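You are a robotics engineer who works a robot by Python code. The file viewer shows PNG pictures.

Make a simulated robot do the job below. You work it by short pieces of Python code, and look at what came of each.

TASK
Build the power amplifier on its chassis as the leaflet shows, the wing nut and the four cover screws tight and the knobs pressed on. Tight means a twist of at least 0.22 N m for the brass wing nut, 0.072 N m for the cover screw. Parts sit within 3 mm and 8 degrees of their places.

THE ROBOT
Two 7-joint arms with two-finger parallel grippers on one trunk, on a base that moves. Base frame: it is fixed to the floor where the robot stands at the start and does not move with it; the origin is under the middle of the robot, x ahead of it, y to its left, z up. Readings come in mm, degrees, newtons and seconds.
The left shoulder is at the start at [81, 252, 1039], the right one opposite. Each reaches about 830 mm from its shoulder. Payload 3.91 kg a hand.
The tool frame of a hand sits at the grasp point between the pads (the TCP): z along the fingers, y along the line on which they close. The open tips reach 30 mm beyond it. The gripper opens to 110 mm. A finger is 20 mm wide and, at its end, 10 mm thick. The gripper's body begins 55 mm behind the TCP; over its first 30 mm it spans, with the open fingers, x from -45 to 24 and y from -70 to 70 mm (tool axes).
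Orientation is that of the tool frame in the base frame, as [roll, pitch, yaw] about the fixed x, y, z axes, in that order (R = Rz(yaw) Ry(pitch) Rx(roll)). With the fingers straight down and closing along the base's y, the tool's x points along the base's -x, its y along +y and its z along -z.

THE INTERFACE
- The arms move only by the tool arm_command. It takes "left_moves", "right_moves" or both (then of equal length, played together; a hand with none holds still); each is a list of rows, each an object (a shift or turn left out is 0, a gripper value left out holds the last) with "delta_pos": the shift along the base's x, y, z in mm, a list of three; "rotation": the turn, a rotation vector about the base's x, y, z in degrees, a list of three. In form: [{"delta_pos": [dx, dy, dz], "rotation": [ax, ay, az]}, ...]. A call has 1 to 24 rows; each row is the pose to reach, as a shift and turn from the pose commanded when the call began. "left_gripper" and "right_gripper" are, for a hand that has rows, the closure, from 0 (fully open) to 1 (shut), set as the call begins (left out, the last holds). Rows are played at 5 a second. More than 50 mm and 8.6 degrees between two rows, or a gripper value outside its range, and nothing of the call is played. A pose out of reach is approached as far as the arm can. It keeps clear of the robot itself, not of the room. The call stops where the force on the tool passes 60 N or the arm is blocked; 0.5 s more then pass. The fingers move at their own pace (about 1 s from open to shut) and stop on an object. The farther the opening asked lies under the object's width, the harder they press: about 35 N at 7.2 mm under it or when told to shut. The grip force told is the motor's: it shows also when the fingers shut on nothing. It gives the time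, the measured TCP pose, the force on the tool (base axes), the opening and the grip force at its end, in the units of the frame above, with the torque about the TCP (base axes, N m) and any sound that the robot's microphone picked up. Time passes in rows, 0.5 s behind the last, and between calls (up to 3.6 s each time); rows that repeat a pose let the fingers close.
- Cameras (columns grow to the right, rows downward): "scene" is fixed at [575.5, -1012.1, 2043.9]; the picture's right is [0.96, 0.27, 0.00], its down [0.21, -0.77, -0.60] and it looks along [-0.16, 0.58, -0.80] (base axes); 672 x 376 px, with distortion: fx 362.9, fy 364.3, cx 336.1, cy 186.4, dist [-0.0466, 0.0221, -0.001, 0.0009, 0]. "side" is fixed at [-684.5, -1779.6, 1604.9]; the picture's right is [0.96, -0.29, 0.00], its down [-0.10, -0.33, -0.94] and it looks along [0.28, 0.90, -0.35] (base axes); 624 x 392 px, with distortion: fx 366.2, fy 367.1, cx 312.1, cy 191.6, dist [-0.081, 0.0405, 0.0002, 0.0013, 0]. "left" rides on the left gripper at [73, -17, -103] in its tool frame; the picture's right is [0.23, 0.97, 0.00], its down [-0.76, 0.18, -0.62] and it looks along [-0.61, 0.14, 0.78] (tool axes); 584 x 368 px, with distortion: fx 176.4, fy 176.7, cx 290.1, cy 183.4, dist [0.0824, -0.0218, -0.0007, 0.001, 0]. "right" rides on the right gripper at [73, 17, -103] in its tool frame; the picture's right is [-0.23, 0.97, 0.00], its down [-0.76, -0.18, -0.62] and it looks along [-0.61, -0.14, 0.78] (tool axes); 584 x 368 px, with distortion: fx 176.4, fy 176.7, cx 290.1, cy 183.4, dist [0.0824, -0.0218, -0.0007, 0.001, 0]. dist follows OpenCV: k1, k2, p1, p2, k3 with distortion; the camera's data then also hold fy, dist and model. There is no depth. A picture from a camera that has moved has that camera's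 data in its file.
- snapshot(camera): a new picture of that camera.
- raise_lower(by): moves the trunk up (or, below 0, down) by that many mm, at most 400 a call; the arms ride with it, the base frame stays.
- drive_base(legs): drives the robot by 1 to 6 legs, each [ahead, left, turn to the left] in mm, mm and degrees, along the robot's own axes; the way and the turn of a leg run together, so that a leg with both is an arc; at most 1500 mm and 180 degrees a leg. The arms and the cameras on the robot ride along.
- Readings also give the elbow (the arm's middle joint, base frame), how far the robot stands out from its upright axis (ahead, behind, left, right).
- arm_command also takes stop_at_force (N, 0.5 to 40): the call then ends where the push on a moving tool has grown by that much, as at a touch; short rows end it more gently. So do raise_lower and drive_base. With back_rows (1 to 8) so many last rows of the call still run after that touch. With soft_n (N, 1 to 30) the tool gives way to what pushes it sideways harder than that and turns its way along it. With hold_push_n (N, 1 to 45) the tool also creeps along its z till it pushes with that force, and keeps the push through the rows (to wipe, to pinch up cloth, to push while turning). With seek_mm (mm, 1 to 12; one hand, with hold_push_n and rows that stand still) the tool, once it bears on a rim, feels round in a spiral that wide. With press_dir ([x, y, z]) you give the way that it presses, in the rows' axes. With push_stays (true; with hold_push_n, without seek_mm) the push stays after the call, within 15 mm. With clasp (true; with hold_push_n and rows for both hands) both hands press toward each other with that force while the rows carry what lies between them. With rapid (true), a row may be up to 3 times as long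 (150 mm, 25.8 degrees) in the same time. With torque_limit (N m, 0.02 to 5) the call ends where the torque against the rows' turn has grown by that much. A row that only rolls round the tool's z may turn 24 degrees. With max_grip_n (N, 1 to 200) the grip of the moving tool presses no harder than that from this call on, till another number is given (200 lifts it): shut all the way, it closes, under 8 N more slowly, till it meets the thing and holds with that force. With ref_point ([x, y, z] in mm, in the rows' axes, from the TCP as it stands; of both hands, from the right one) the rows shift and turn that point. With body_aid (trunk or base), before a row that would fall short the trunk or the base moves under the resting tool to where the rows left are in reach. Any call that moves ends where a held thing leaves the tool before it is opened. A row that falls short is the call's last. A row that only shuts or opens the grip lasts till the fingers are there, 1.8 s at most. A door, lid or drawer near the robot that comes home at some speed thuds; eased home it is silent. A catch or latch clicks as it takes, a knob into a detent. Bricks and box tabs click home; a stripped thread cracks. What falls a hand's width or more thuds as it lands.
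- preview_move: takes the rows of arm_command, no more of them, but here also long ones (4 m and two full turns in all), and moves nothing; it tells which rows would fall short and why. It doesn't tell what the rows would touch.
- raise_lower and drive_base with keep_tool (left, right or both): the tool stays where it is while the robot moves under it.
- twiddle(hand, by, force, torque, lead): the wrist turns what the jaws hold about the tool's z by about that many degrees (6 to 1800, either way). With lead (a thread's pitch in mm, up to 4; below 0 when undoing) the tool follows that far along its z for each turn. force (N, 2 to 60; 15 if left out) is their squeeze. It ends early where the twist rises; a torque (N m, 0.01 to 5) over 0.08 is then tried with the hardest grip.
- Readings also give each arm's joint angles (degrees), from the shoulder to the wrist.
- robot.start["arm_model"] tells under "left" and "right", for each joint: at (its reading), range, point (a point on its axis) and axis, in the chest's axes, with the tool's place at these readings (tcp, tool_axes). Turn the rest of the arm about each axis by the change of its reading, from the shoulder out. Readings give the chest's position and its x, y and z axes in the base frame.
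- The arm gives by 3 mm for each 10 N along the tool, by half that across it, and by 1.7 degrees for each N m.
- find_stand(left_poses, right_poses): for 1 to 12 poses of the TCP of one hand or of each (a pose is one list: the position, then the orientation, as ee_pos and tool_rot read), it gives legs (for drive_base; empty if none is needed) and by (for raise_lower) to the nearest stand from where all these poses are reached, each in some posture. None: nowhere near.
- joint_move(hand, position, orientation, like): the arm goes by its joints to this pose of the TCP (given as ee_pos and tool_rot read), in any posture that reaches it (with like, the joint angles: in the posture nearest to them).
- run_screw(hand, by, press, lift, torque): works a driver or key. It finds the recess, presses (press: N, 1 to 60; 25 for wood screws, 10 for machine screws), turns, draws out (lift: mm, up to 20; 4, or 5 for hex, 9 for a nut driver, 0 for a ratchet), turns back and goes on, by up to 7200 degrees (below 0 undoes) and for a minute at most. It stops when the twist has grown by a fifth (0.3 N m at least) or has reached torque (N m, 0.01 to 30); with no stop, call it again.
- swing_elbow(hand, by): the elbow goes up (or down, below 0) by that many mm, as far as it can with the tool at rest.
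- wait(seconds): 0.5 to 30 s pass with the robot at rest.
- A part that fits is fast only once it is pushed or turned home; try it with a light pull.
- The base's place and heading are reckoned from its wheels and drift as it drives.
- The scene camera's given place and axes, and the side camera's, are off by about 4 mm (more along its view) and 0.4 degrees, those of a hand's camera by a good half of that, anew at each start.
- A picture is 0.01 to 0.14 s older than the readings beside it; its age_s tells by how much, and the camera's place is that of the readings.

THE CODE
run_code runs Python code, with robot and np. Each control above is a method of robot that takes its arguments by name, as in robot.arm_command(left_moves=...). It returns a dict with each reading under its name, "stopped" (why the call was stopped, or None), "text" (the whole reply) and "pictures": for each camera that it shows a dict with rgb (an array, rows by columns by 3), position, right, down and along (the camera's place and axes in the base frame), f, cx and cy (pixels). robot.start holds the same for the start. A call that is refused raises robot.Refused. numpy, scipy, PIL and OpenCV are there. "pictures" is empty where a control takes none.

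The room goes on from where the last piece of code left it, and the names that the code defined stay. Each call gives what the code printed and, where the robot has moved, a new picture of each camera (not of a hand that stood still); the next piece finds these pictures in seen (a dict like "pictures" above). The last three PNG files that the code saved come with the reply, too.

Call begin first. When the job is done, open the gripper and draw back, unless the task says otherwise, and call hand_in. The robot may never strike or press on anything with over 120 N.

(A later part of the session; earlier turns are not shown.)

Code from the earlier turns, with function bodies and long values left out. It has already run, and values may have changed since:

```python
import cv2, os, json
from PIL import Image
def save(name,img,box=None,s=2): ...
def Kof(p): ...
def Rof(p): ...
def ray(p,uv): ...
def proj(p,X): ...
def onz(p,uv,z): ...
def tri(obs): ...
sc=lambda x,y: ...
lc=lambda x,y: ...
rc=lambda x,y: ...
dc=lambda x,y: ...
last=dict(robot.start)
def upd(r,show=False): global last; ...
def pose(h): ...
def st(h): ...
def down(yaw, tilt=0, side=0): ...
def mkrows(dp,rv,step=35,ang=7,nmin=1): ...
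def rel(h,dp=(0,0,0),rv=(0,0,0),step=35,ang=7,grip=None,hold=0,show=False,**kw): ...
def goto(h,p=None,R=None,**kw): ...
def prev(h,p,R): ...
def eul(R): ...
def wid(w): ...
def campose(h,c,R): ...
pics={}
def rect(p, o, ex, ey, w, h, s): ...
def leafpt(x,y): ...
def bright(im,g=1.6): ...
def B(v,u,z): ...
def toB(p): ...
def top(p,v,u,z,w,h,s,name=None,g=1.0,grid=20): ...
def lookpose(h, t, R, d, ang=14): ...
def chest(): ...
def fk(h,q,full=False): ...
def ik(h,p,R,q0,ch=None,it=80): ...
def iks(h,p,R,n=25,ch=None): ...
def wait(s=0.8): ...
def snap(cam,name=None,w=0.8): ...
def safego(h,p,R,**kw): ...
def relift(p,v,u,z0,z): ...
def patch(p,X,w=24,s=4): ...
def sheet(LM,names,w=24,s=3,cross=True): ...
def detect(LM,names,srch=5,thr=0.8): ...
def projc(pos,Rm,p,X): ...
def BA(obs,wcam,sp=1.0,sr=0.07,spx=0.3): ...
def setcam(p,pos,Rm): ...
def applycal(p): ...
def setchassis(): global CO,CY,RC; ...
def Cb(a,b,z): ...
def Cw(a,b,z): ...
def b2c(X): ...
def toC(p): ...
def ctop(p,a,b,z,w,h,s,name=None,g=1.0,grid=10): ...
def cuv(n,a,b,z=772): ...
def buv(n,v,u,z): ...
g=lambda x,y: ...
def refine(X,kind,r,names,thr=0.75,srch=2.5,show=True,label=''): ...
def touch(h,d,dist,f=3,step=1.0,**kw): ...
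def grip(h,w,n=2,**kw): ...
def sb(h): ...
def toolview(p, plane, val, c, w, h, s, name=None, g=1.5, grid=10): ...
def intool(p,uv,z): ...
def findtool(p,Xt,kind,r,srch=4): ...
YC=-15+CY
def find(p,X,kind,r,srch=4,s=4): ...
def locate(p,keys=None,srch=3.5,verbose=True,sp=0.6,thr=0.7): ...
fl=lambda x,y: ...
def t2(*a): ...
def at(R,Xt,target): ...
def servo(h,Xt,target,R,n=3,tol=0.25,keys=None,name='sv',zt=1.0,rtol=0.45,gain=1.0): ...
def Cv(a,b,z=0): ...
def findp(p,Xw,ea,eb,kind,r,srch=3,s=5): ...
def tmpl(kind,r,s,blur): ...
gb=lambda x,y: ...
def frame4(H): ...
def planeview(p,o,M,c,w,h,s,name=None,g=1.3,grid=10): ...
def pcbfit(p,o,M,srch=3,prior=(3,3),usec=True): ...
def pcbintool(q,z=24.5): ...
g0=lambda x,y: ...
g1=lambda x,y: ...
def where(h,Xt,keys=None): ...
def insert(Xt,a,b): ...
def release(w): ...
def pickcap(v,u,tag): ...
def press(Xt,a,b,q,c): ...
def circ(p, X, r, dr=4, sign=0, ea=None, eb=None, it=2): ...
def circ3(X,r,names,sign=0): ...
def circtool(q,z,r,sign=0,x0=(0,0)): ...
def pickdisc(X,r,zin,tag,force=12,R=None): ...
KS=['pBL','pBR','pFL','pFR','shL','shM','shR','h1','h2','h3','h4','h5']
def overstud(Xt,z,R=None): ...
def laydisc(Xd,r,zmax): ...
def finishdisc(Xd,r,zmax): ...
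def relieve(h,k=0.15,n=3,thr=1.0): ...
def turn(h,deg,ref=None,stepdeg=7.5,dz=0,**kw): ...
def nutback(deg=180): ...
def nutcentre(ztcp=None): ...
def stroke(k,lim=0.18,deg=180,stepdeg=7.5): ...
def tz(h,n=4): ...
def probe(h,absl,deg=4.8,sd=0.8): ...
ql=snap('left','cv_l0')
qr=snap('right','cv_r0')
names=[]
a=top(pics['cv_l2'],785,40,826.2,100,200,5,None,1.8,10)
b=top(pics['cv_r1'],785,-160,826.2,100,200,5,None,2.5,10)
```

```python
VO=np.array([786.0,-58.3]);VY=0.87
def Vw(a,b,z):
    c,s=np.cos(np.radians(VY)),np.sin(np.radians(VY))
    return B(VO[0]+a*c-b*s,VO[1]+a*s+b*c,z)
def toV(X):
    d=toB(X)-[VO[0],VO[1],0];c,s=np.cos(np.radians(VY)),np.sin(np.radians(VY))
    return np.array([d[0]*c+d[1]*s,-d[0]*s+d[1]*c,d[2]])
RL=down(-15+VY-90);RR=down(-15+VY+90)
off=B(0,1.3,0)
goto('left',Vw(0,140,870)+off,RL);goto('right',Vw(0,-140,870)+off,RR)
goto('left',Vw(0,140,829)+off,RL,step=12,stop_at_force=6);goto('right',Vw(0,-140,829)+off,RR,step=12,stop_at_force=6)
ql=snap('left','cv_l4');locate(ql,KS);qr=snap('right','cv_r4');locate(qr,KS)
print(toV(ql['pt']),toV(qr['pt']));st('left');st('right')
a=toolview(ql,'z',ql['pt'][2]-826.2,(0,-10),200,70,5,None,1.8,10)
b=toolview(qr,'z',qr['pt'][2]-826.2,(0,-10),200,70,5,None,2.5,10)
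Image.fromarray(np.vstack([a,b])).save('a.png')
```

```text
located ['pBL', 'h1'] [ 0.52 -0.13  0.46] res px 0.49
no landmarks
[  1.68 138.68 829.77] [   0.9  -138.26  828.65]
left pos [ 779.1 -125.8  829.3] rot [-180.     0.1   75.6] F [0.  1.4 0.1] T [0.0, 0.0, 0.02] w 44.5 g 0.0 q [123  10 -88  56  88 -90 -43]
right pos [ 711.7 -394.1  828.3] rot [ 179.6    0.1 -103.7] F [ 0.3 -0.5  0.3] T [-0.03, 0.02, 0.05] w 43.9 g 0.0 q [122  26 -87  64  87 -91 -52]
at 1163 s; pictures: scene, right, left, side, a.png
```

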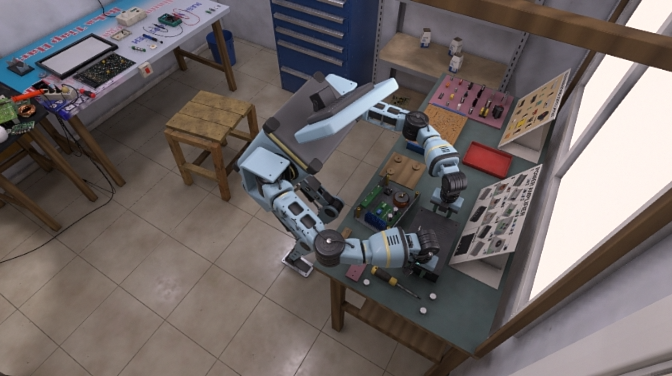

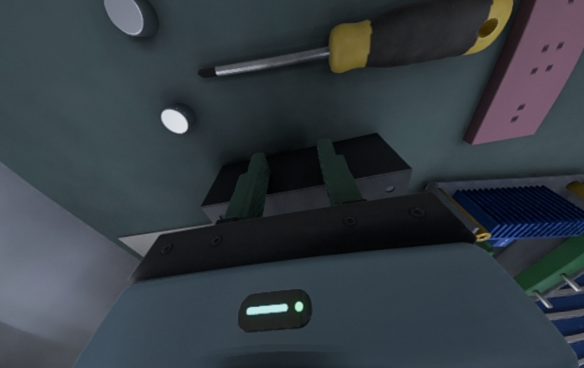

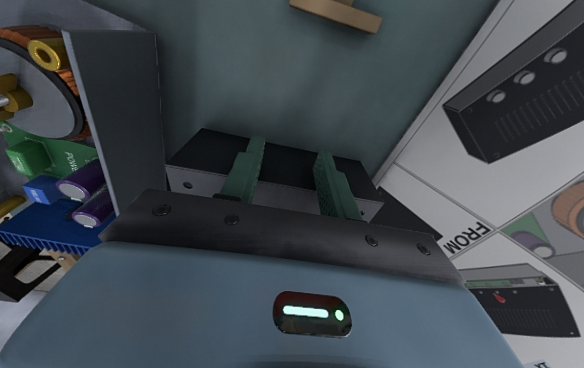

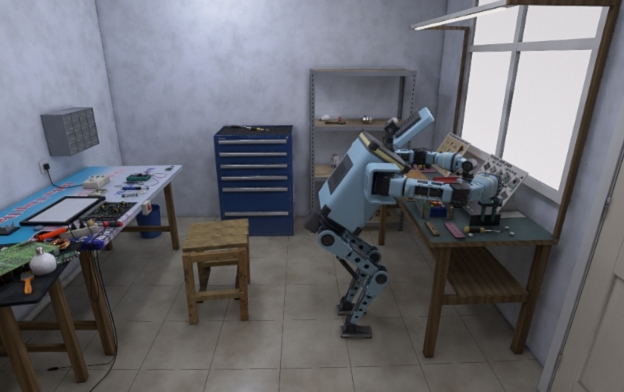

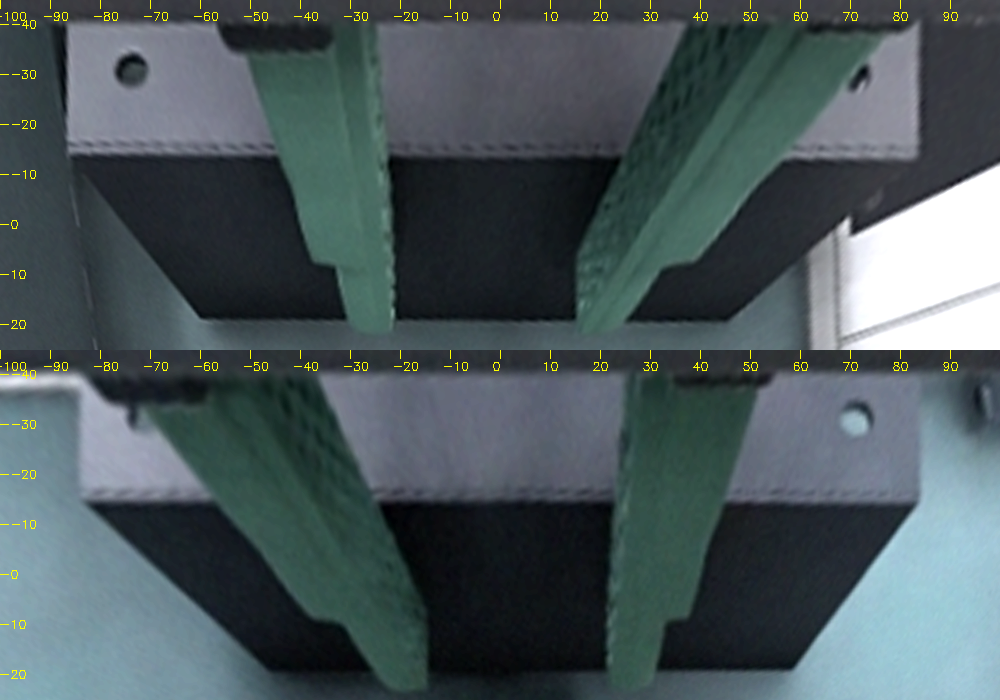

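```python
grip('left',37,2);grip('right',37,2)
eb=Vw(0,1,0)-Vw(0,0,0);ea=Vw(1,0,0)-Vw(0,0,0)
rel('left',-2.5*eb-1.0*ea+[0,0,-0.8]);rel('right',3.2*eb)
def st2():
    pl,pr=pose('left')[0],pose('right')[0]
    Fl,Fr=np.array(last['left_contact_force']),np.array(last['right_contact_force'])
    print('mid B',toB((pl+pr)/2),'sep',round(np.linalg.norm(pl-pr),1),'dz',round(pl[2]-pr[2],1),'FL',toB(Fl),'FR',toB(Fr),'sum',toB(Fl+Fr),'TL',toB(np.array(last['left_ft_torque'])*10)/10,'TR',toB(np.array(last['right_ft_torque'])*10)/10)
def carry(dp=(0,0,0),rv=(0,0,0),F=15,step=10,ang=2,hold=0,show=False,**kw):
    rows=mkrows(np.array(dp,float),np.array(rv,float),step,ang);rows+=[rows[-1]]*hold
    ref=(pose('left')[0]-pose('right')[0])/2
    r=upd(robot.arm_command(left_moves=rows,right_moves=rows,clasp=True,hold_push_n=F,ref_point=ref.tolist(),**kw),show)
    return r
wait(0.5);st2()
r=carry(hold=9,show=True);st2()
```

```text
mid B [786.21 -58.41 829.2 ] sep 273.0 dz -1.6 FL [-0.37  0.62  0.  ] FR [-0.53  0.06  0.1 ] sum [-0.91  0.69  0.1 ] TL [-0.01  0.02  0.04] TR [-0.03 -0.02 -0.02]
clock: 1168.0
left_ee_pos: [778.3, -127.0, 829.0]
left_tool_rot: [180.0, -0.5, 76.0]
left_contact_force: [3.8, 15.4, 1.0]
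left_mean force: [3.32, 13.83, 1.1]
left_ft_torque: [0.05, 0.0, -0.2]
left_width: 37.4
left_gripper_force: 0.2
left_joint angles: [122.5, 9.3, -88.2, 55.8, 87.4, -90.7, -42.7]
left_elbow: [606.4, 123.6, 1019.3]
right_ee_pos: [712.2, -389.4, 828.1]
right_tool_rot: [179.8, -0.4, -104.1]
right_contact_force: [-3.2, -14.5, -1.1]
right_mean force: [-2.83, -13.32, 0.13]
right_ft_torque: [-0.07, 0.0, 0.16]
right_width: 37.2
right_gripper_force: 0.2
right_joint angles: [121.6, 24.9, -86.4, 64.5, 86.6, -91.5, -51.3]
right_elbow: [420.2, -490.3, 1012.7]
left joints allow a turn about the tool's z of: [130.0, -210.0]
right joints allow a turn about the tool's z of: [220.0, -120.0]
trunk travel left (down, up): [-290.0, 225.0]
robot x, y, heading: [129.0, -32.9, -14.9]
stands out: [709.0, 317.0, 345.0, 435.0]
chest position: [195.4, -51.1, 1038.7]
chest axes: [[0.7987, -0.2127, -0.5629], [0.2573, 0.9663, -0.0001], [0.544, -0.1448, 0.8265]]
mid B [786.68 -56.52 828.55] sep 270.6 dz 0.9 FL [-0.32 15.86  1.  ] FR [  0.66 -14.83  -1.1 ] sum [ 0.35  1.02 -0.1 ] TL [ 0.05  0.01 -0.2 ] TR [-0.07 -0.02  0.16]
at 1168 s; pictures: scene, right, left, side
```

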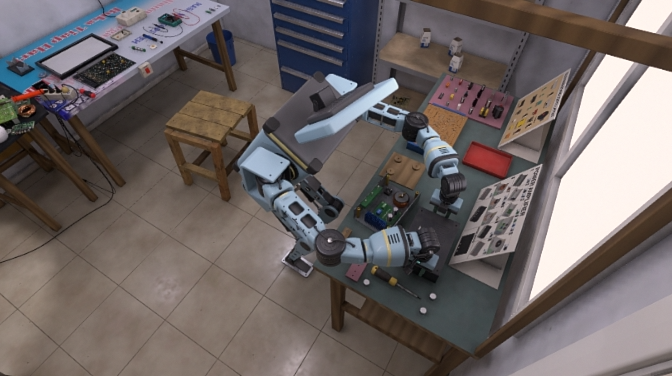

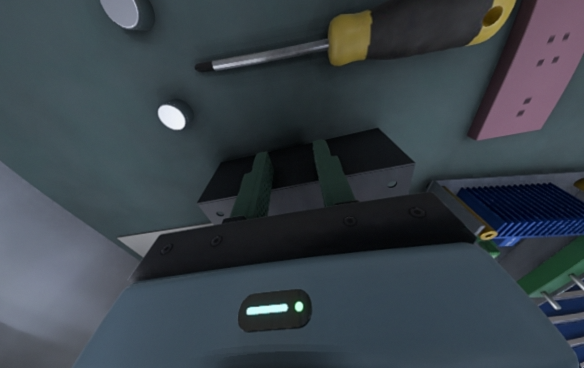

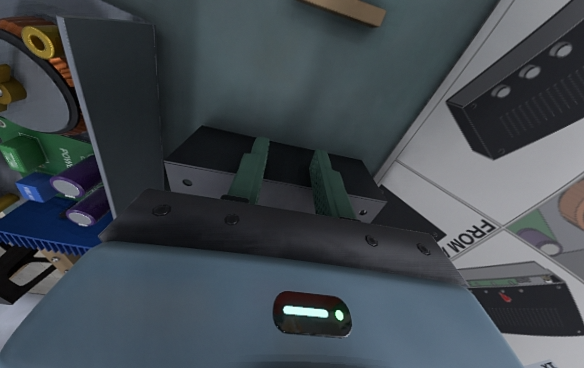

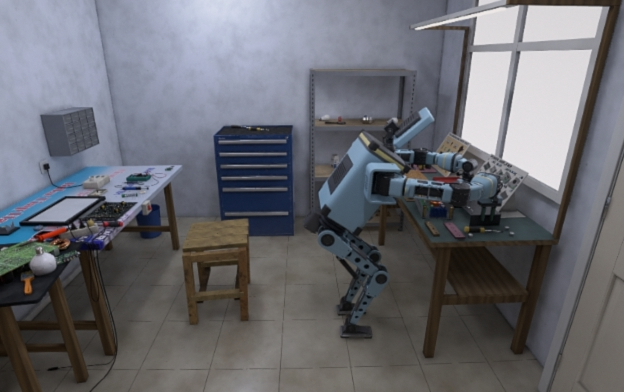

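```python
def holes(h,z,name=None,x=-27,w=0.5):
    q=snap(h,name or 'ho_'+h,w);o=[]
    for y in (-72.5,71.5):
        try:
            f=circ(q,q['pt']+q['Rt'].apply([x,y,z]),3.2,2.2,0,q['Rt'].apply([1,0,0]),q['Rt'].apply([0,1,0]),it=3)
            o.append((q['Rt'].inv().apply(f[0]-q['pt']),round(f[1],2),f[2]))
        except Exception as e: o.append(None)
    return q,o
carry(F=22,hold=6);st2()
ql,ol=holes('left',2.8,'hl0');qr,orr=holes('right',2.2,'hr0');print(ol,orr,sep='\n')
carry([0,0,6],F=22,step=1,hold=4);st2();print(last['left_mean force'],last['right_mean force'])
ql,ol=holes('left',2.8,'hl1');qr,orr=holes('right',2.2,'hr1');print(ol,orr,sep='\n')
a=toolview(ql,'z',2.8,(0,-10),200,70,5,None,1.8,10)
b=toolview(qr,'z',2.2,(0,-10),200,70,5,None,2.5,10)
Image.fromarray(np.vstack([a,b])).save('a.png');st2()
```

```text
mid B [786.94 -56.5  828.65] sep 270.5 dz 0.9 FL [-0.88 21.82  1.1 ] FR [  0.13 -22.12   0.1 ] sum [-0.75 -0.3   1.2 ] TL [ 0.08  0.04 -0.31] TR [-0.05 -0.07  0.3 ]
[(array([-27.49, -73.22,   2.8 ]), np.float64(3.29), 120), (array([-27.89,  72.04,   2.8 ]), np.float64(3.1), 95)]
[(array([-26.9 , -71.53,   2.2 ]), np.float64(3.36), 120), (array([-25.53,  72.01,   2.2 ]), np.float64(2.53), 104)]
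mid B [787.09 -57.08 833.  ] sep 270.3 dz -2.2 FL [-0.43 22.45 -2.6 ] FR [  1.12 -21.96  -2.1 ] sum [ 0.7  0.5 -4.7] TL [ 0.09 -0.01 -0.32] TR [-0.11 -0.01  0.25]
[5.28, 21.11, -2.1] [-5.3, -20.98, -2.03]
[(array([-27.58, -73.27,   2.8 ]), np.float64(3.27), 120), (array([-27.91,  71.81,   2.8 ]), np.float64(3.22), 85)]
[(array([-26.98, -71.63,   2.2 ]), np.float64(3.29), 120), (array([-26.47,  72.41,   2.2 ]), np.float64(3.17), 73)]
mid B [787.33 -57.38 832.9 ] sep 270.3 dz -2.4 FL [-1.71 22.63 -2.4 ] FR [  1.06 -22.49  -2.1 ] sum [-0.66  0.13 -4.5 ] TL [ 0.14  0.01 -0.33] TR [-0.14 -0.02  0.21]
at 1174 s; pictures: scene, right, left, side, a.png
```

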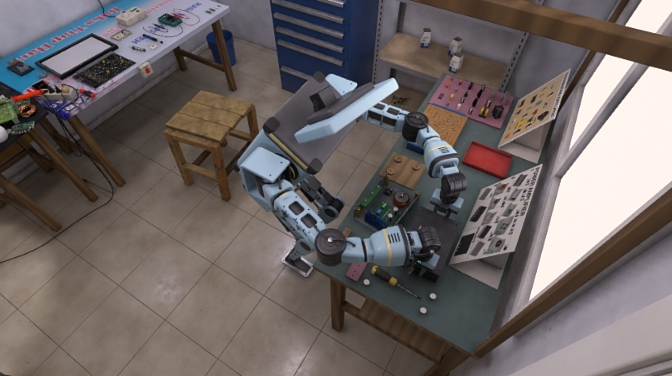

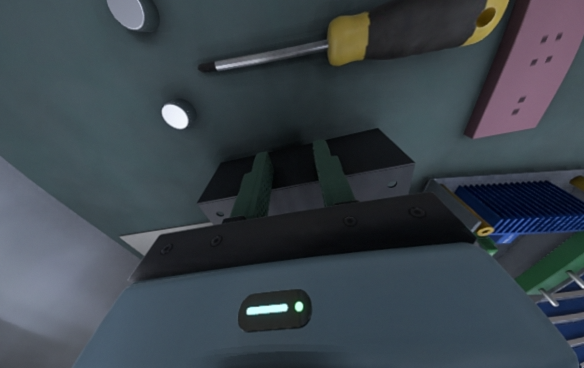

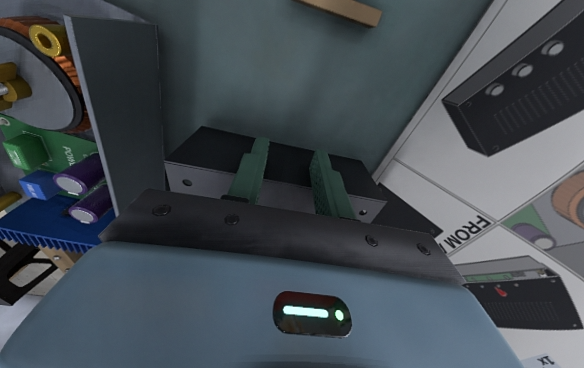

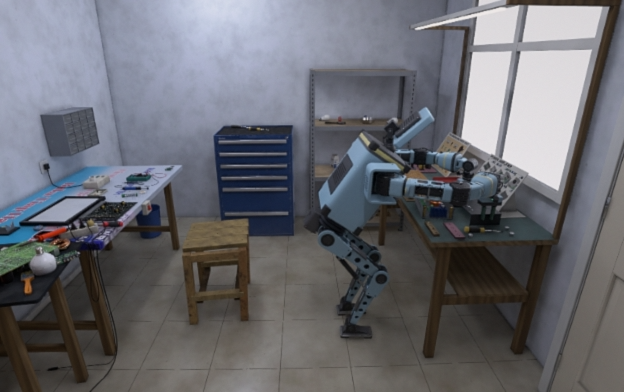

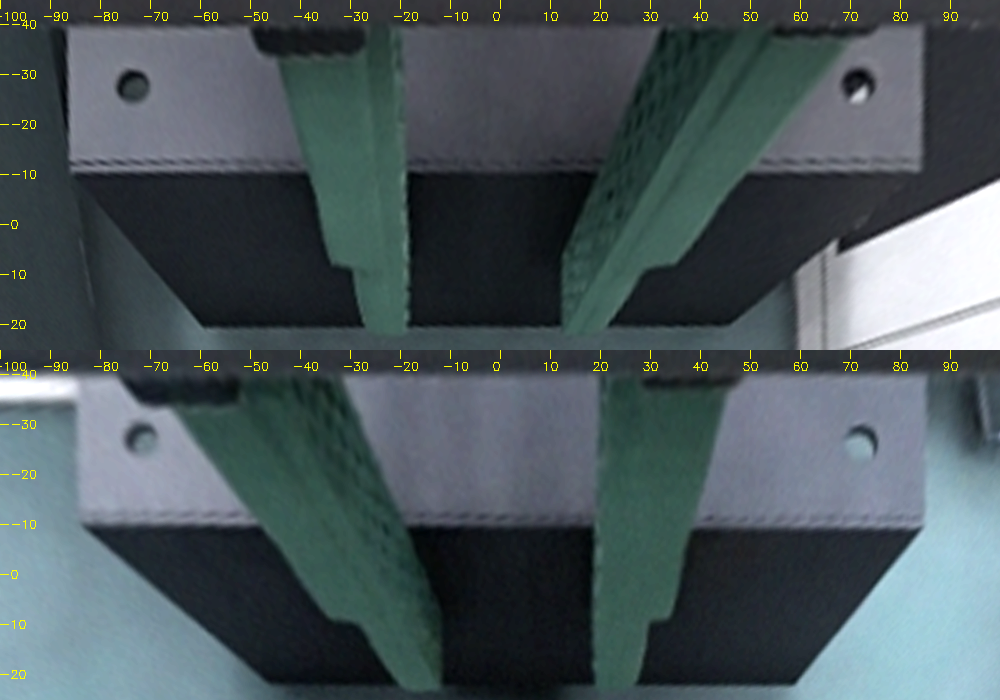

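```python
def carry2(dl,dr,rl=(0,0,0),rr=(0,0,0),F=22,n=2,hold=2,**kw):
    L=[dict(delta_pos=(np.array(dl,float)*(i+1)/n).tolist(),rotation=(np.array(rl,float)*(i+1)/n).tolist()) for i in range(n)];L+=[L[-1]]*hold
    Rr=[dict(delta_pos=(np.array(dr,float)*(i+1)/n).tolist(),rotation=(np.array(rr,float)*(i+1)/n).tolist()) for i in range(n)];Rr+=[Rr[-1]]*hold
    return upd(robot.arm_command(left_moves=L,right_moves=Rr,clasp=True,hold_push_n=F,**kw))
carry2([0,0,0],[0,0,0],[0,0,-0.45],[0,0,0.35]);st2()
carry([0,0,25],F=22,step=5,hold=2);st2()
ql,ol=holes('left',2.8,'hl1');qr,orr=holes('right',2.2,'hr1');print(ol,orr,sep='\n')
st('left');st('right')
```

```text
mid B [787.3  -57.08 832.  ] sep 270.3 dz -0.4 FL [-0.43 22.45 -2.5 ] FR [  1.6  -21.42  -2.8 ] sum [ 1.17  1.04 -5.3 ] TL [ 0.09 -0.01 -0.07] TR [-0.13  0.01  0.13]
mid B [787.69 -57.39 856.85] sep 269.4 dz -1.1 FL [ 0.84 21.97 -2.5 ] FR [ -0.62 -20.87  -2.3 ] sum [ 0.22  1.1  -4.8 ] TL [ 0.09 -0.01 -0.05] TR [-0.11 -0.02  0.14]
[(array([-27.69, -73.29,   2.8 ]), np.float64(3.22), 120), (array([-27.73,  71.66,   2.8 ]), np.float64(3.27), 120)]
[(array([-26.64, -71.44,   2.2 ]), np.float64(3.51), 77), (array([-26.4,  72.3,   2.2]), np.float64(3.25), 118)]
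left pos [ 779.7 -128.5  858.7] rot [-179.9   -0.6   76.1] F [ 5.  21.2 -1.1] T [0.12, -0.01, -0.01] w 37.4 g 0.4 q [125   9 -86  55  88 -94 -43]
right pos [ 713.1 -389.8  857.4] rot [ 179.6   -0.5 -104. ] F [ -4.9 -19.9  -1.7] T [-0.13, -0.01, 0.08] w 37.2 g 0.1 q [124  24 -85  64  87 -95 -52]
at 1178 s; pictures: scene, right, left, side
```

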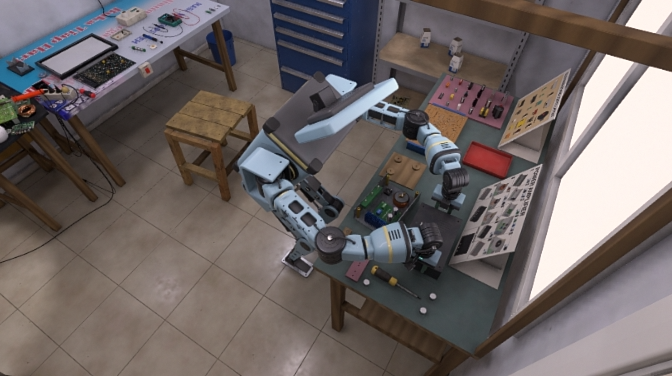

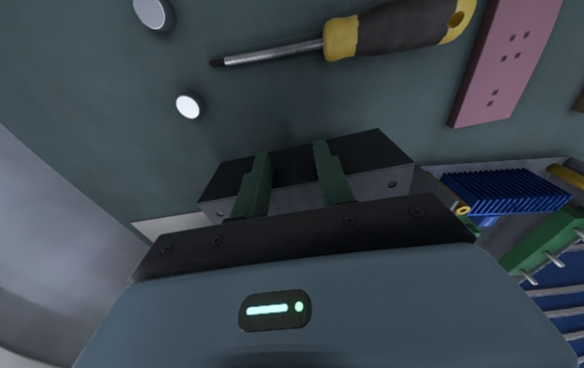

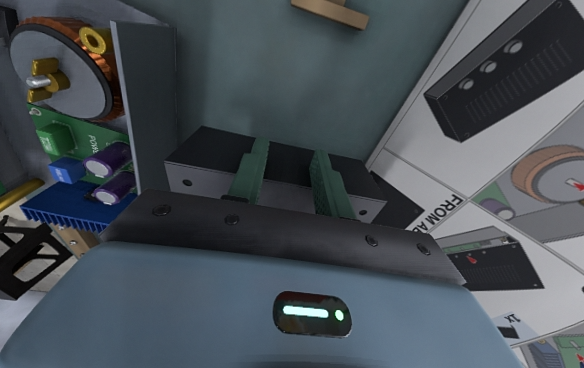

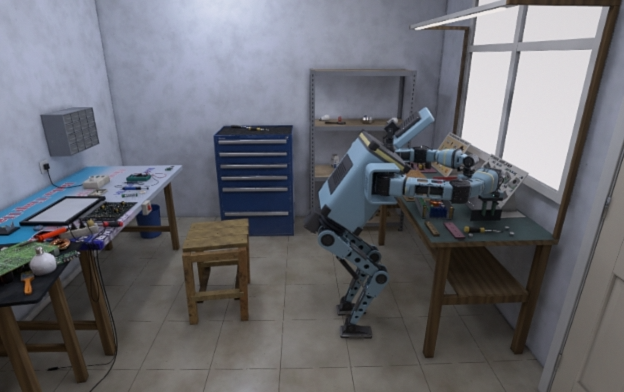

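```python
def mid(): return (pose('left')[0]+pose('right')[0])/2
carry([0,0,942-mid()[2]],F=22,step=8,hold=1);st2()
d=Cw(0,0,0)+off-mid();d[2]=0
carry(d/2,[0,0,(CY-VY)/2],F=22,step=8,hold=1);st2()
ql,ol=holes('left',2.8,'hl1');print(ol)
d=Cw(0,0,0)+off-mid();d[2]=0
carry(d,[0,0,(CY-VY)/2],F=22,step=8,hold=3);st2()
ql,ol=holes('left',2.8,'hl2');qr,orr=holes('right',2.2,'hr2');print(ol,orr,sep='\n')
st('left');st('right')
KP=['pBL','pFL','pBR','pFR']
locate(ql,KP);locate(qr,KP)
a=ctop(ql,0,110,832,80,200,5,None,1.3,10);b=ctop(qr,0,-110,832,80,200,5,None,1.5,10)
Image.fromarray(np.hstack([a,b])).save('a.png')
```

```text
mid B [787.19 -57.26 941.8 ] sep 270.4 dz -1.8 FL [-0.8  23.08 -1.8 ] FR [  0.7  -22.69  -1.5 ] sum [-0.1   0.39 -3.3 ] TL [ 0.1   0.03 -0.16] TR [-0.08 -0.04  0.07]
mid B [680.48 -16.02 941.65] sep 268.3 dz -1.9 FL [ 2.71 21.95 -1.5 ] FR [ -2.36 -21.34  -1.8 ] sum [ 0.35  0.61 -3.3 ] TL [0.12 0.   0.12] TR [-0.12  0.04  0.09]
[(array([-27.06, -72.82,   2.8 ]), np.float64(2.52), 120), (array([-28.33,  71.34,   2.8 ]), np.float64(2.75), 42)]
mid B [574.72  23.03 942.1 ] sep 270.6 dz -2.8 FL [ 4.35 22.39 -1.5 ] FR [ -4.06 -22.72  -1.9 ] sum [ 0.3  -0.33 -3.4 ] TL [ 0.12 -0.07  0.17] TR [-0.08  0.07 -0.08]
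[(array([-26.83, -72.69,   2.8 ]), np.float64(2.66), 120), (array([-26.9 ,  70.98,   2.8 ]), np.float64(2.31), 109)]
[(array([-26.63, -71.45,   2.2 ]), np.float64(3.46), 76), (array([-25.86,  72.  ,   2.2 ]), np.float64(2.58), 112)]
left pos [614.3  -2.2 940.8] rot [-179.9   -0.6   66.9] F [ 8.9 20.3 -2.2] T [0.08, -0.1, 0.17] w 37.5 g 0.8 q [ 126   38  -74  113   98 -106  -21]
right pos [ 508.5 -252.4  942.8] rot [ 179.8   -0.7 -113. ] F [-10.1 -20.4  -1.8] T [-0.07, 0.08, -0.04] w 37.3 g 0.4 q [ 127   32  -74  118  101 -105    6]
located ['pBL', 'pFL'] [ 0.56 -1.57  0.56] res px 0.49
no landmarks
at 1189 s; pictures: scene, right, left, side, a.png
```

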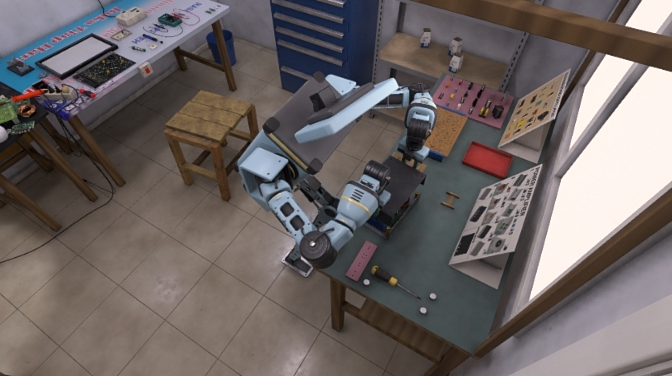

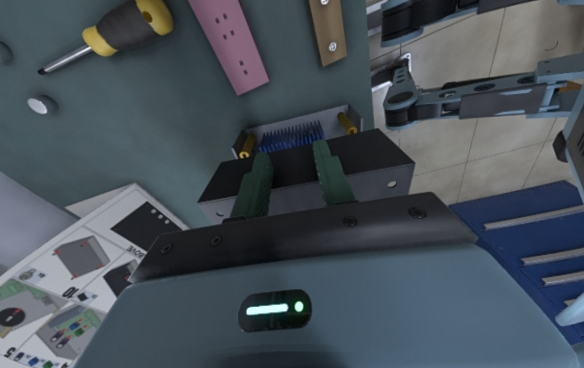

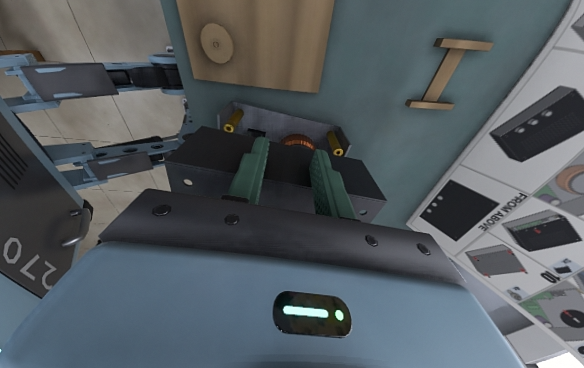

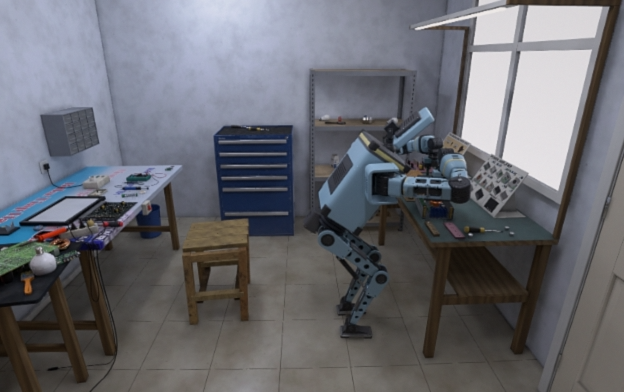

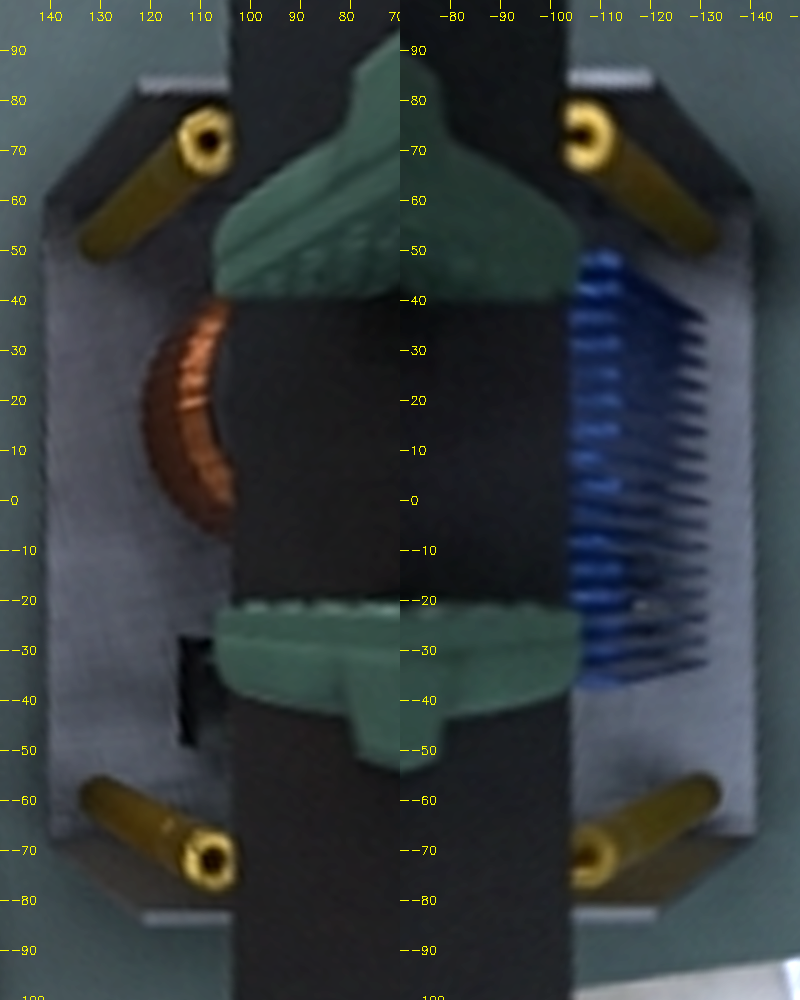

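```python
def edge(q,z,axis,pos,rng_,dr=2.5):
    # find a straight edge in the tool plane z; axis 'x': edge at x=pos, spanning y in rng_; axis 'y': edge at y=pos, spanning x in rng_
    R=q['Rt'];ex,ey=R.apply([1,0,0]),R.apply([0,1,0]);c=np.mean(rng_);L=rng_[1]-rng_[0];s=10
    if axis=='x': im=rect(q,q['pt']+R.apply([pos,c,z]),ex,ey,2*dr,L,s)
    else: im=rect(q,q['pt']+R.apply([c,pos,z]),ey,ex,2*dr,L,s)
    g=im.astype(float).mean(0);d=np.linalg.norm(np.gradient(cv2.GaussianBlur(g,(1,9),2),axis=0),axis=1)
    j=d.argmax();w=np.clip(d-0.6*d[j],0,None);w[np.abs(np.arange(len(d))-j)>10]=0
    return round(pos-dr+((w*np.arange(len(d))).sum()/w.sum()+.5)/s,2),round(d[j]*s,0)
def cedges(q,z):
    return [edge(q,z,'x',-9.8,r_,1.6) for r_ in [(-80,-62),(-8,8),(62,80)]]+[edge(q,z,'y',y,(-28,-14)) for y in (-85.3,84.7)]
carry([0,0,25],F=22,step=8,hold=3);st2()
ql=snap('left','hl3');qr=snap('right','hr3')
for n in ['hl0','hl1','hl2','hl3']: print(n,cedges(pics[n],2.1))
for n in ['hr0','hr1','hr2','hr3']: print(n,cedges(pics[n],2.2))
locate(ql,KP);locate(qr,KP)
HL=np.array([[-26.9,-72.86,2.1],[-27.1,71.2,2.1]]);HR=np.array([[-26.9,-71.55,2.2],[-26.4,72.3,2.2]])
for X in HL: print('L',toC(ql['pt']+ql['Rt'].apply(X)))
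for X in HR: print('R',toC(qr['pt']+qr['Rt'].apply(X)))
a=ctop(ql,0,110,832,80,200,5,None,1.3,10);b=ctop(qr,0,-110,832,80,200,5,None,1.5,10)
Image.fromarray(np.hstack([a,b])).save('a.png')
```

```text
mid B [575.06  21.78 966.85] sep 269.2 dz -1.1 FL [ 3.4  21.31 -2.  ] FR [ -3.05 -21.83  -3.  ] sum [ 0.35 -0.53 -5.  ] TL [ 0.11 -0.05  0.18] TR [-0.1   0.09 -0.09]
hl0 [(np.float64(-10.08), np.float64(92.0)), (np.float64(-9.99), np.float64(27.0)), (np.float64(-10.18), np.float64(72.0)), (np.float64(-85.78), np.float64(108.0)), (np.float64(83.87), np.float64(74.0))]
hl1 [(np.float64(-10.28), np.float64(55.0)), (np.float64(-9.97), np.float64(38.0)), (np.float64(-9.85), np.float64(72.0)), (np.float64(-85.77), np.float64(28.0)), (np.float64(84.29), np.float64(28.0))]
hl2 [(np.float64(-10.04), np.float64(28.0)), (np.float64(-9.83), np.float64(13.0)), (np.float64(-9.8), np.float64(65.0)), (np.float64(-85.57), np.float64(159.0)), (np.float64(83.61), np.float64(22.0))]
hl3 [(np.float64(-10.03), np.float64(30.0)), (np.float64(-9.82), np.float64(15.0)), (np.float64(-9.8), np.float64(67.0)), (np.float64(-85.56), np.float64(167.0)), (np.float64(83.51), np.float64(18.0))]
hr0 [(np.float64(-10.07), np.float64(46.0)), (np.float64(-9.78), np.float64(27.0)), (np.float64(-9.36), np.float64(47.0)), (np.float64(-84.41), np.float64(20.0)), (np.float64(85.15), np.float64(17.0))]
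hr1 [(np.float64(-10.04), np.float64(47.0)), (np.float64(-9.75), np.float64(30.0)), (np.float64(-9.41), np.float64(49.0)), (np.float64(-84.73), np.float64(5.0)), (np.float64(85.17), np.float64(41.0))]
hr2 [(np.float64(-9.92), np.float64(60.0)), (np.float64(-9.65), np.float64(29.0)), (np.float64(-9.53), np.float64(38.0)), (np.float64(-84.54), np.float64(11.0)), (np.float64(85.16), np.float64(80.0))]
hr3 [(np.float64(-9.92), np.float64(63.0)), (np.float64(-9.67), np.float64(28.0)), (np.float64(-9.55), np.float64(40.0)), (np.float64(-84.47), np.float64(13.0)), (np.float64(85.13), np.float64(77.0))]
located ['pBL', 'pFL'] [ 0.1  -0.44  0.17] res px 0.37
located ['pBR', 'pFR'] [-0.36 -0.56  0.57] res px 0.32
L [-73.29 107.12 964.62]
L [ 70.76 107.45 964.48]
R [  70.23 -108.15  965.08]
R [ -73.62 -109.09  965.74]
at 1192 s; pictures: scene, right, left, side, a.png
```

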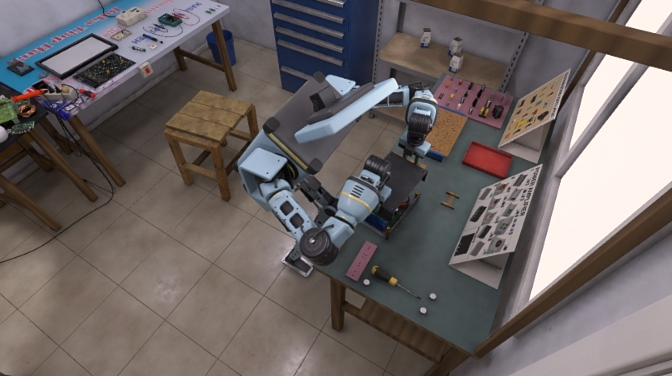

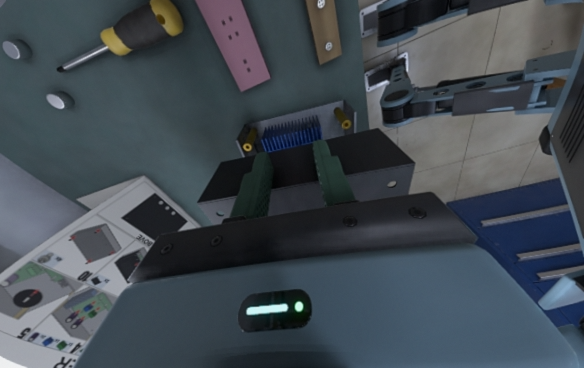

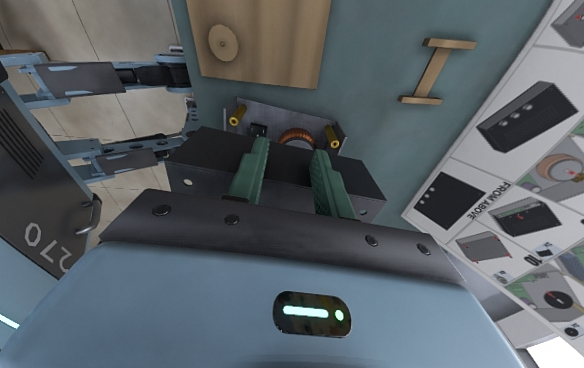

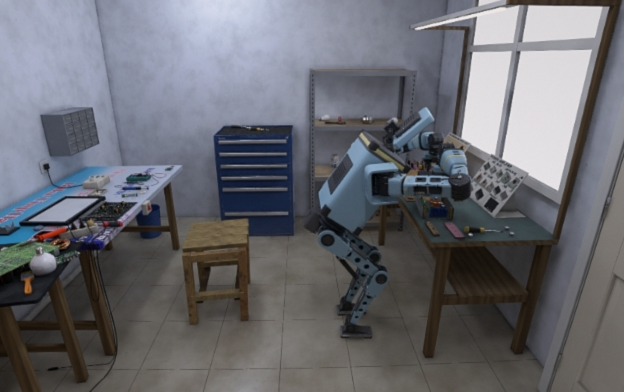

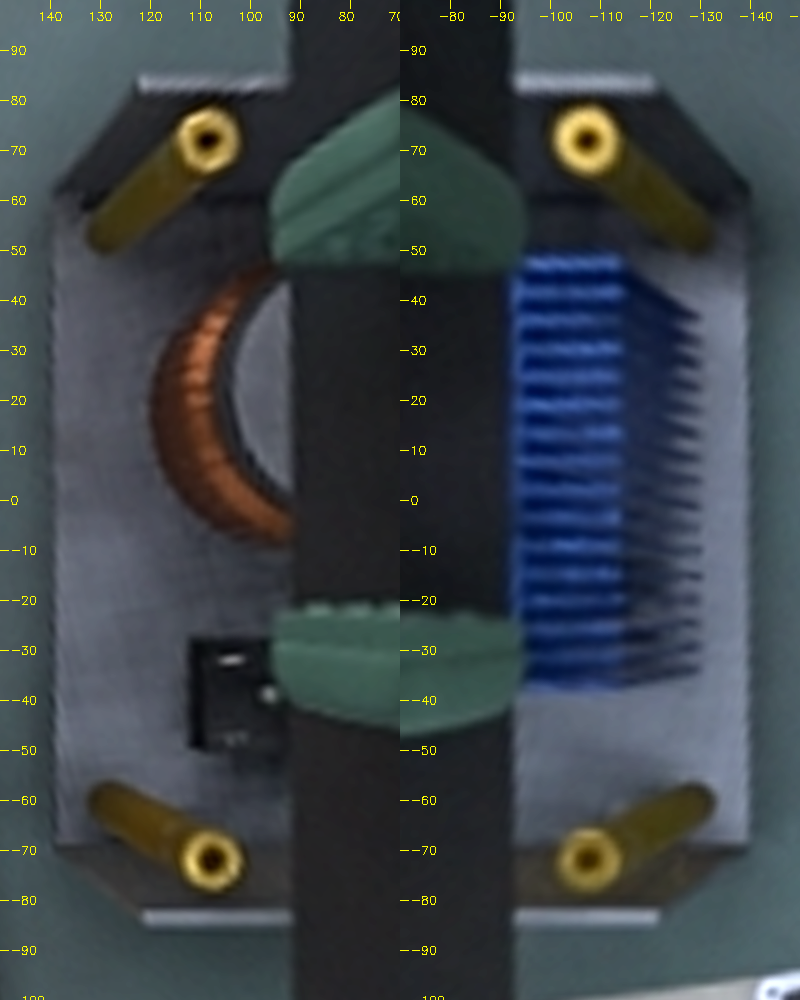

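```python
def coverpose(verbose=True):
    ql=snap('left','hl3',0.5);qr=snap('right','hr3',0)
    nl=locate(ql,KP,verbose=False);nr=locate(qr,KP,verbose=False)
    P=np.array([toC(ql['pt']+ql['Rt'].apply(X)) for X in HL]+[toC(qr['pt']+qr['Rt'].apply(X)) for X in HR])
    c=P.mean(0);yaw=np.degrees(-(P[:2,0].mean()-P[2:,0].mean())/216);roll=np.degrees((P[:2,2].mean()-P[2:,2].mean())/216);pit=np.degrees((P[[1,2],2].mean()-P[[0,3],2].mean())/144)
    if verbose: print('lm',nl,nr,'centre',c,'yaw',round(yaw,2),'roll(left up)',round(roll,2),'rear up',round(pit,2),'mid read',toC(mid()))
    return c,yaw,roll,pit
carry(Cv(1.45,0.7,-12),Cv(0.2,0,0),F=22,step=4,hold=3);c,yaw,roll,pit=coverpose();st2()
carry(Cv(-c[0],-c[1],-6),F=22,step=3,hold=3);c,yaw,roll,pit=coverpose();st2()
```

```text
lm 2 2 centre [  0.01  -0.15 953.22] yaw -0.1 roll(left up) 0.04 rear up -0.14 mid read [  0.74   0.52 955.75]
mid B [576.5   22.01 955.75] sep 270.2 dz -0.1 FL [ 3.2  20.53 -1.4 ] FR [ -3.21 -21.25  -1.2 ] sum [-0.01 -0.73 -2.6 ] TL [ 0.09 -0.04  0.17] TR [-0.14  0.05 -0.05]
lm 2 2 centre [ -0.12   0.3  947.24] yaw -0.0 roll(left up) 0.09 rear up -0.12 mid read [  1.02   1.13 949.65]
mid B [576.86  22.57 949.65] sep 269.1 dz 1.5 FL [ 4.35 22.39 -1.3 ] FR [ -4.23 -22.46  -2.4 ] sum [ 0.12 -0.07 -3.7 ] TL [ 0.09 -0.04  0.19] TR [-0.09  0.01 -0.02]
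at 1196 s; pictures: scene, right, left, side
```

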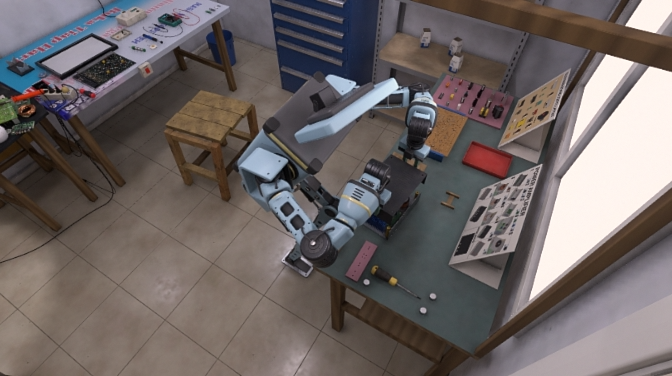

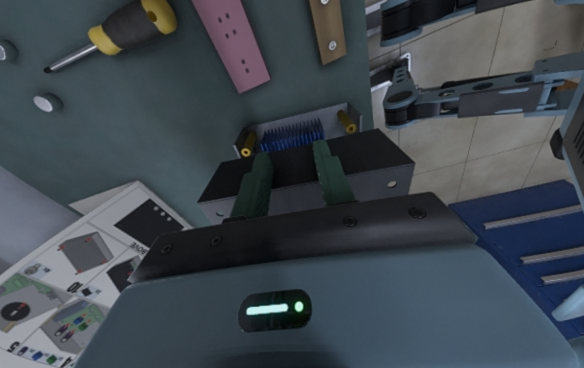

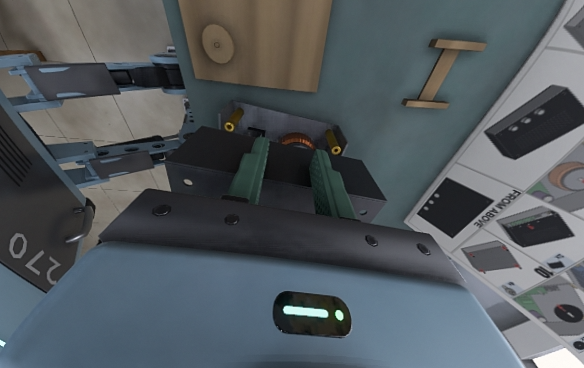

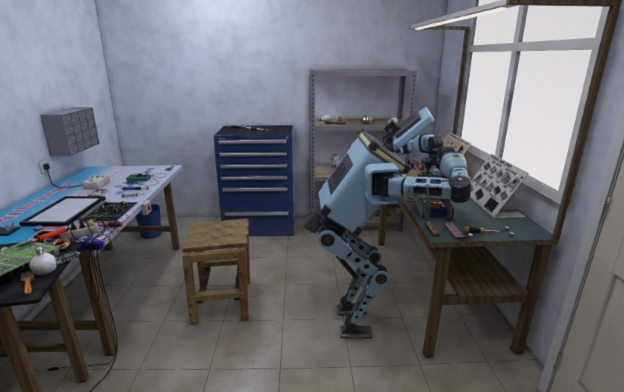

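```python
MO=np.array([0.9,0.75,2.4])
def cz(): return toC(mid())-MO
def Fsum():
    a=np.array(last['left_mean force'])+np.array(last['right_mean force']);return RC.inv().apply(toB(a))
carry(Cv(0,-0.2,903-cz()[2]),F=22,step=4,hold=3);print(cz(),Fsum())
ql=snap('left','hl4',0.5);qr=snap('right','hr4',0)
a=ctop(ql,0,120,832,50,200,5,None,1.3,10);b=ctop(qr,0,-120,832,50,200,5,None,1.5,10)
Image.fromarray(np.hstack([a,b])).save('a.png')
for i in range(5):
    carry([0,0,-1.5],F=22,step=1,hold=3);F=Fsum();print(cz(),F,last['left_ft_torque'],last['right_ft_torque'])
    if F[2]>-1.5 or np.hypot(*F[:2])>4: break
```

```text
[  0.64   0.82 903.2 ] [-0.17  0.1  -4.16]
[  0.81   0.19 901.  ] [-0.   -0.07 -4.22] [0.12, -0.03, 0.22] [-0.1, 0.06, -0.17]
[  0.13   0.5  899.6 ] [ 0.3   0.4  -3.99] [0.1, -0.06, 0.2] [-0.1, 0.12, -0.12]
[  0.59   0.31 897.65] [ 0.13  0.07 -3.98] [0.07, -0.1, 0.2] [-0.07, 0.11, -0.14]
[ -0.32   0.41 896.2 ] [-0.29 -0.1  -4.44] [0.06, -0.09, 0.22] [-0.07, 0.05, -0.1]
[  0.21  -0.07 894.6 ] [-0.08 -0.07 -4.24] [0.1, -0.08, 0.17] [-0.1, 0.07, -0.13]
at 1206 s; pictures: scene, right, left, side, a.png
```

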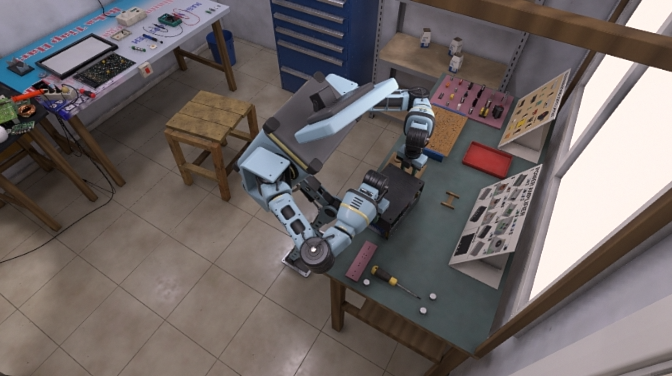

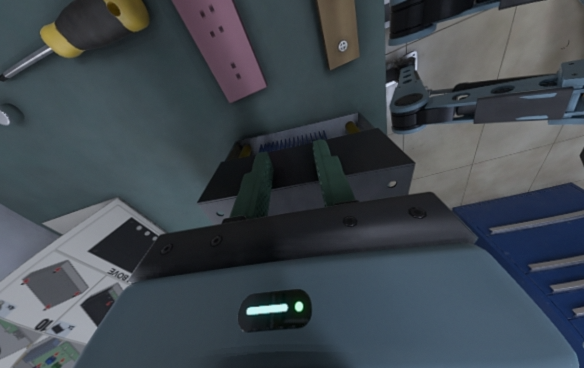

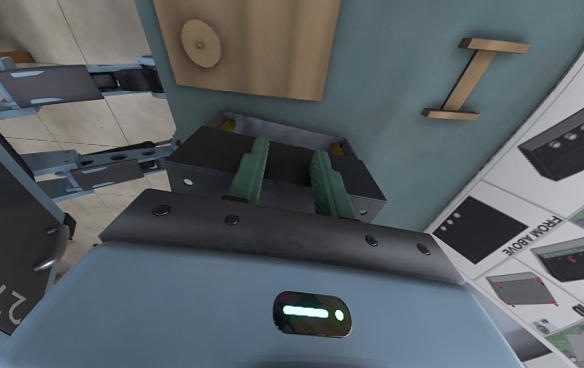

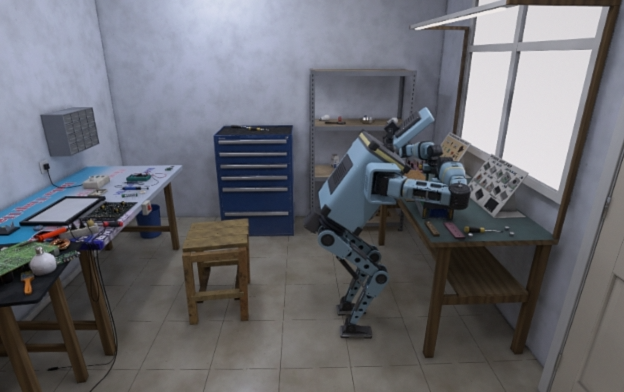

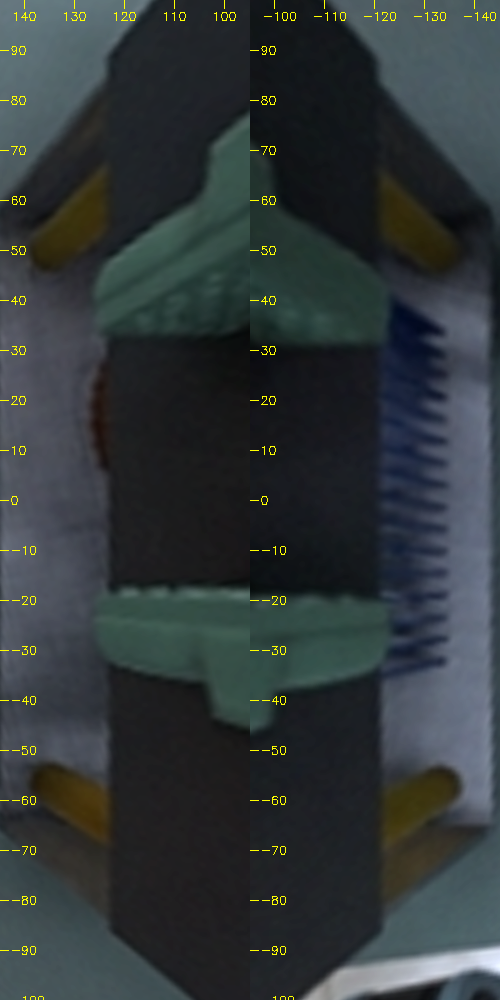

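```python
ok=True
for zt in [885,875,865,858,853.5]:
    c=cz();carry(Cv(-0.4*c[0],-0.4*c[1],zt-c[2]),F=22,step=2,hold=3);F=Fsum();print(cz(),F,last['left_ft_torque'],last['right_ft_torque'])
    if F[2]>-1.5 or np.hypot(*F[:2])>4: ok=False;break
if ok:
  for i in range(8):
    carry([0,0,-1.0],F=22,step=1,hold=3);F=Fsum();print(cz(),F,toB(np.array(last['left_ft_torque'])+np.array(last['right_ft_torque'])))
    if F[2]>-2.0 or np.hypot(*F[:2])>4: break
```

```text
[  0.03   0.23 885.45] [-0.16 -0.23 -4.55] [0.07, -0.1, 0.19] [-0.07, 0.07, -0.11]
[ -0.32   0.03 874.7 ] [ 0.25 -0.12 -3.89] [0.1, -0.04, 0.15] [-0.12, 0.06, -0.14]
[  0.74   0.21 865.45] [-0.29  0.28 -3.64] [0.1, -0.08, 0.29] [-0.08, 0.08, -0.1]
[ -0.31  -0.13 857.65] [ 0.07  0.41 -4.11] [0.08, -0.06, 0.26] [-0.1, 0.02, -0.09]
[  0.37   0.06 854.25] [-0.05 -0.08 -4.01] [0.09, 0.0, 0.18] [-0.05, 0.06, -0.15]
[ -0.2   -0.25 853.  ] [-0.45 -0.42 -3.85] [-0.01 -0.05  0.12]
[  0.18  -0.63 851.85] [ 0.1   0.55 -4.08] [-0.01  0.04  0.16]
[ -0.75  -0.1  850.6 ] [ 0.08  0.24 -4.11] [-0.    0.01  0.13]
[ -0.22   0.29 849.8 ] [-0.27 -0.04 -3.7 ] [-0.01  0.04  0.1 ]
[  0.19  -0.52 848.85] [-0.11  0.6  -4.34] [-0.01 -0.02  0.14]
[  0.53   0.07 848.55] [ 0.29  0.15 -4.31] [-0.01 -0.02  0.13]
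[ -0.22   0.18 847.2 ] [ 0.21 -0.02 -4.4 ] [-0.01  0.03  0.06]
[  0.23  -1.75 845.5 ] [-0.17  0.08 -3.74] [-0.03  0.01  0.04]
at 1224 s; pictures: scene, right, left, side
```

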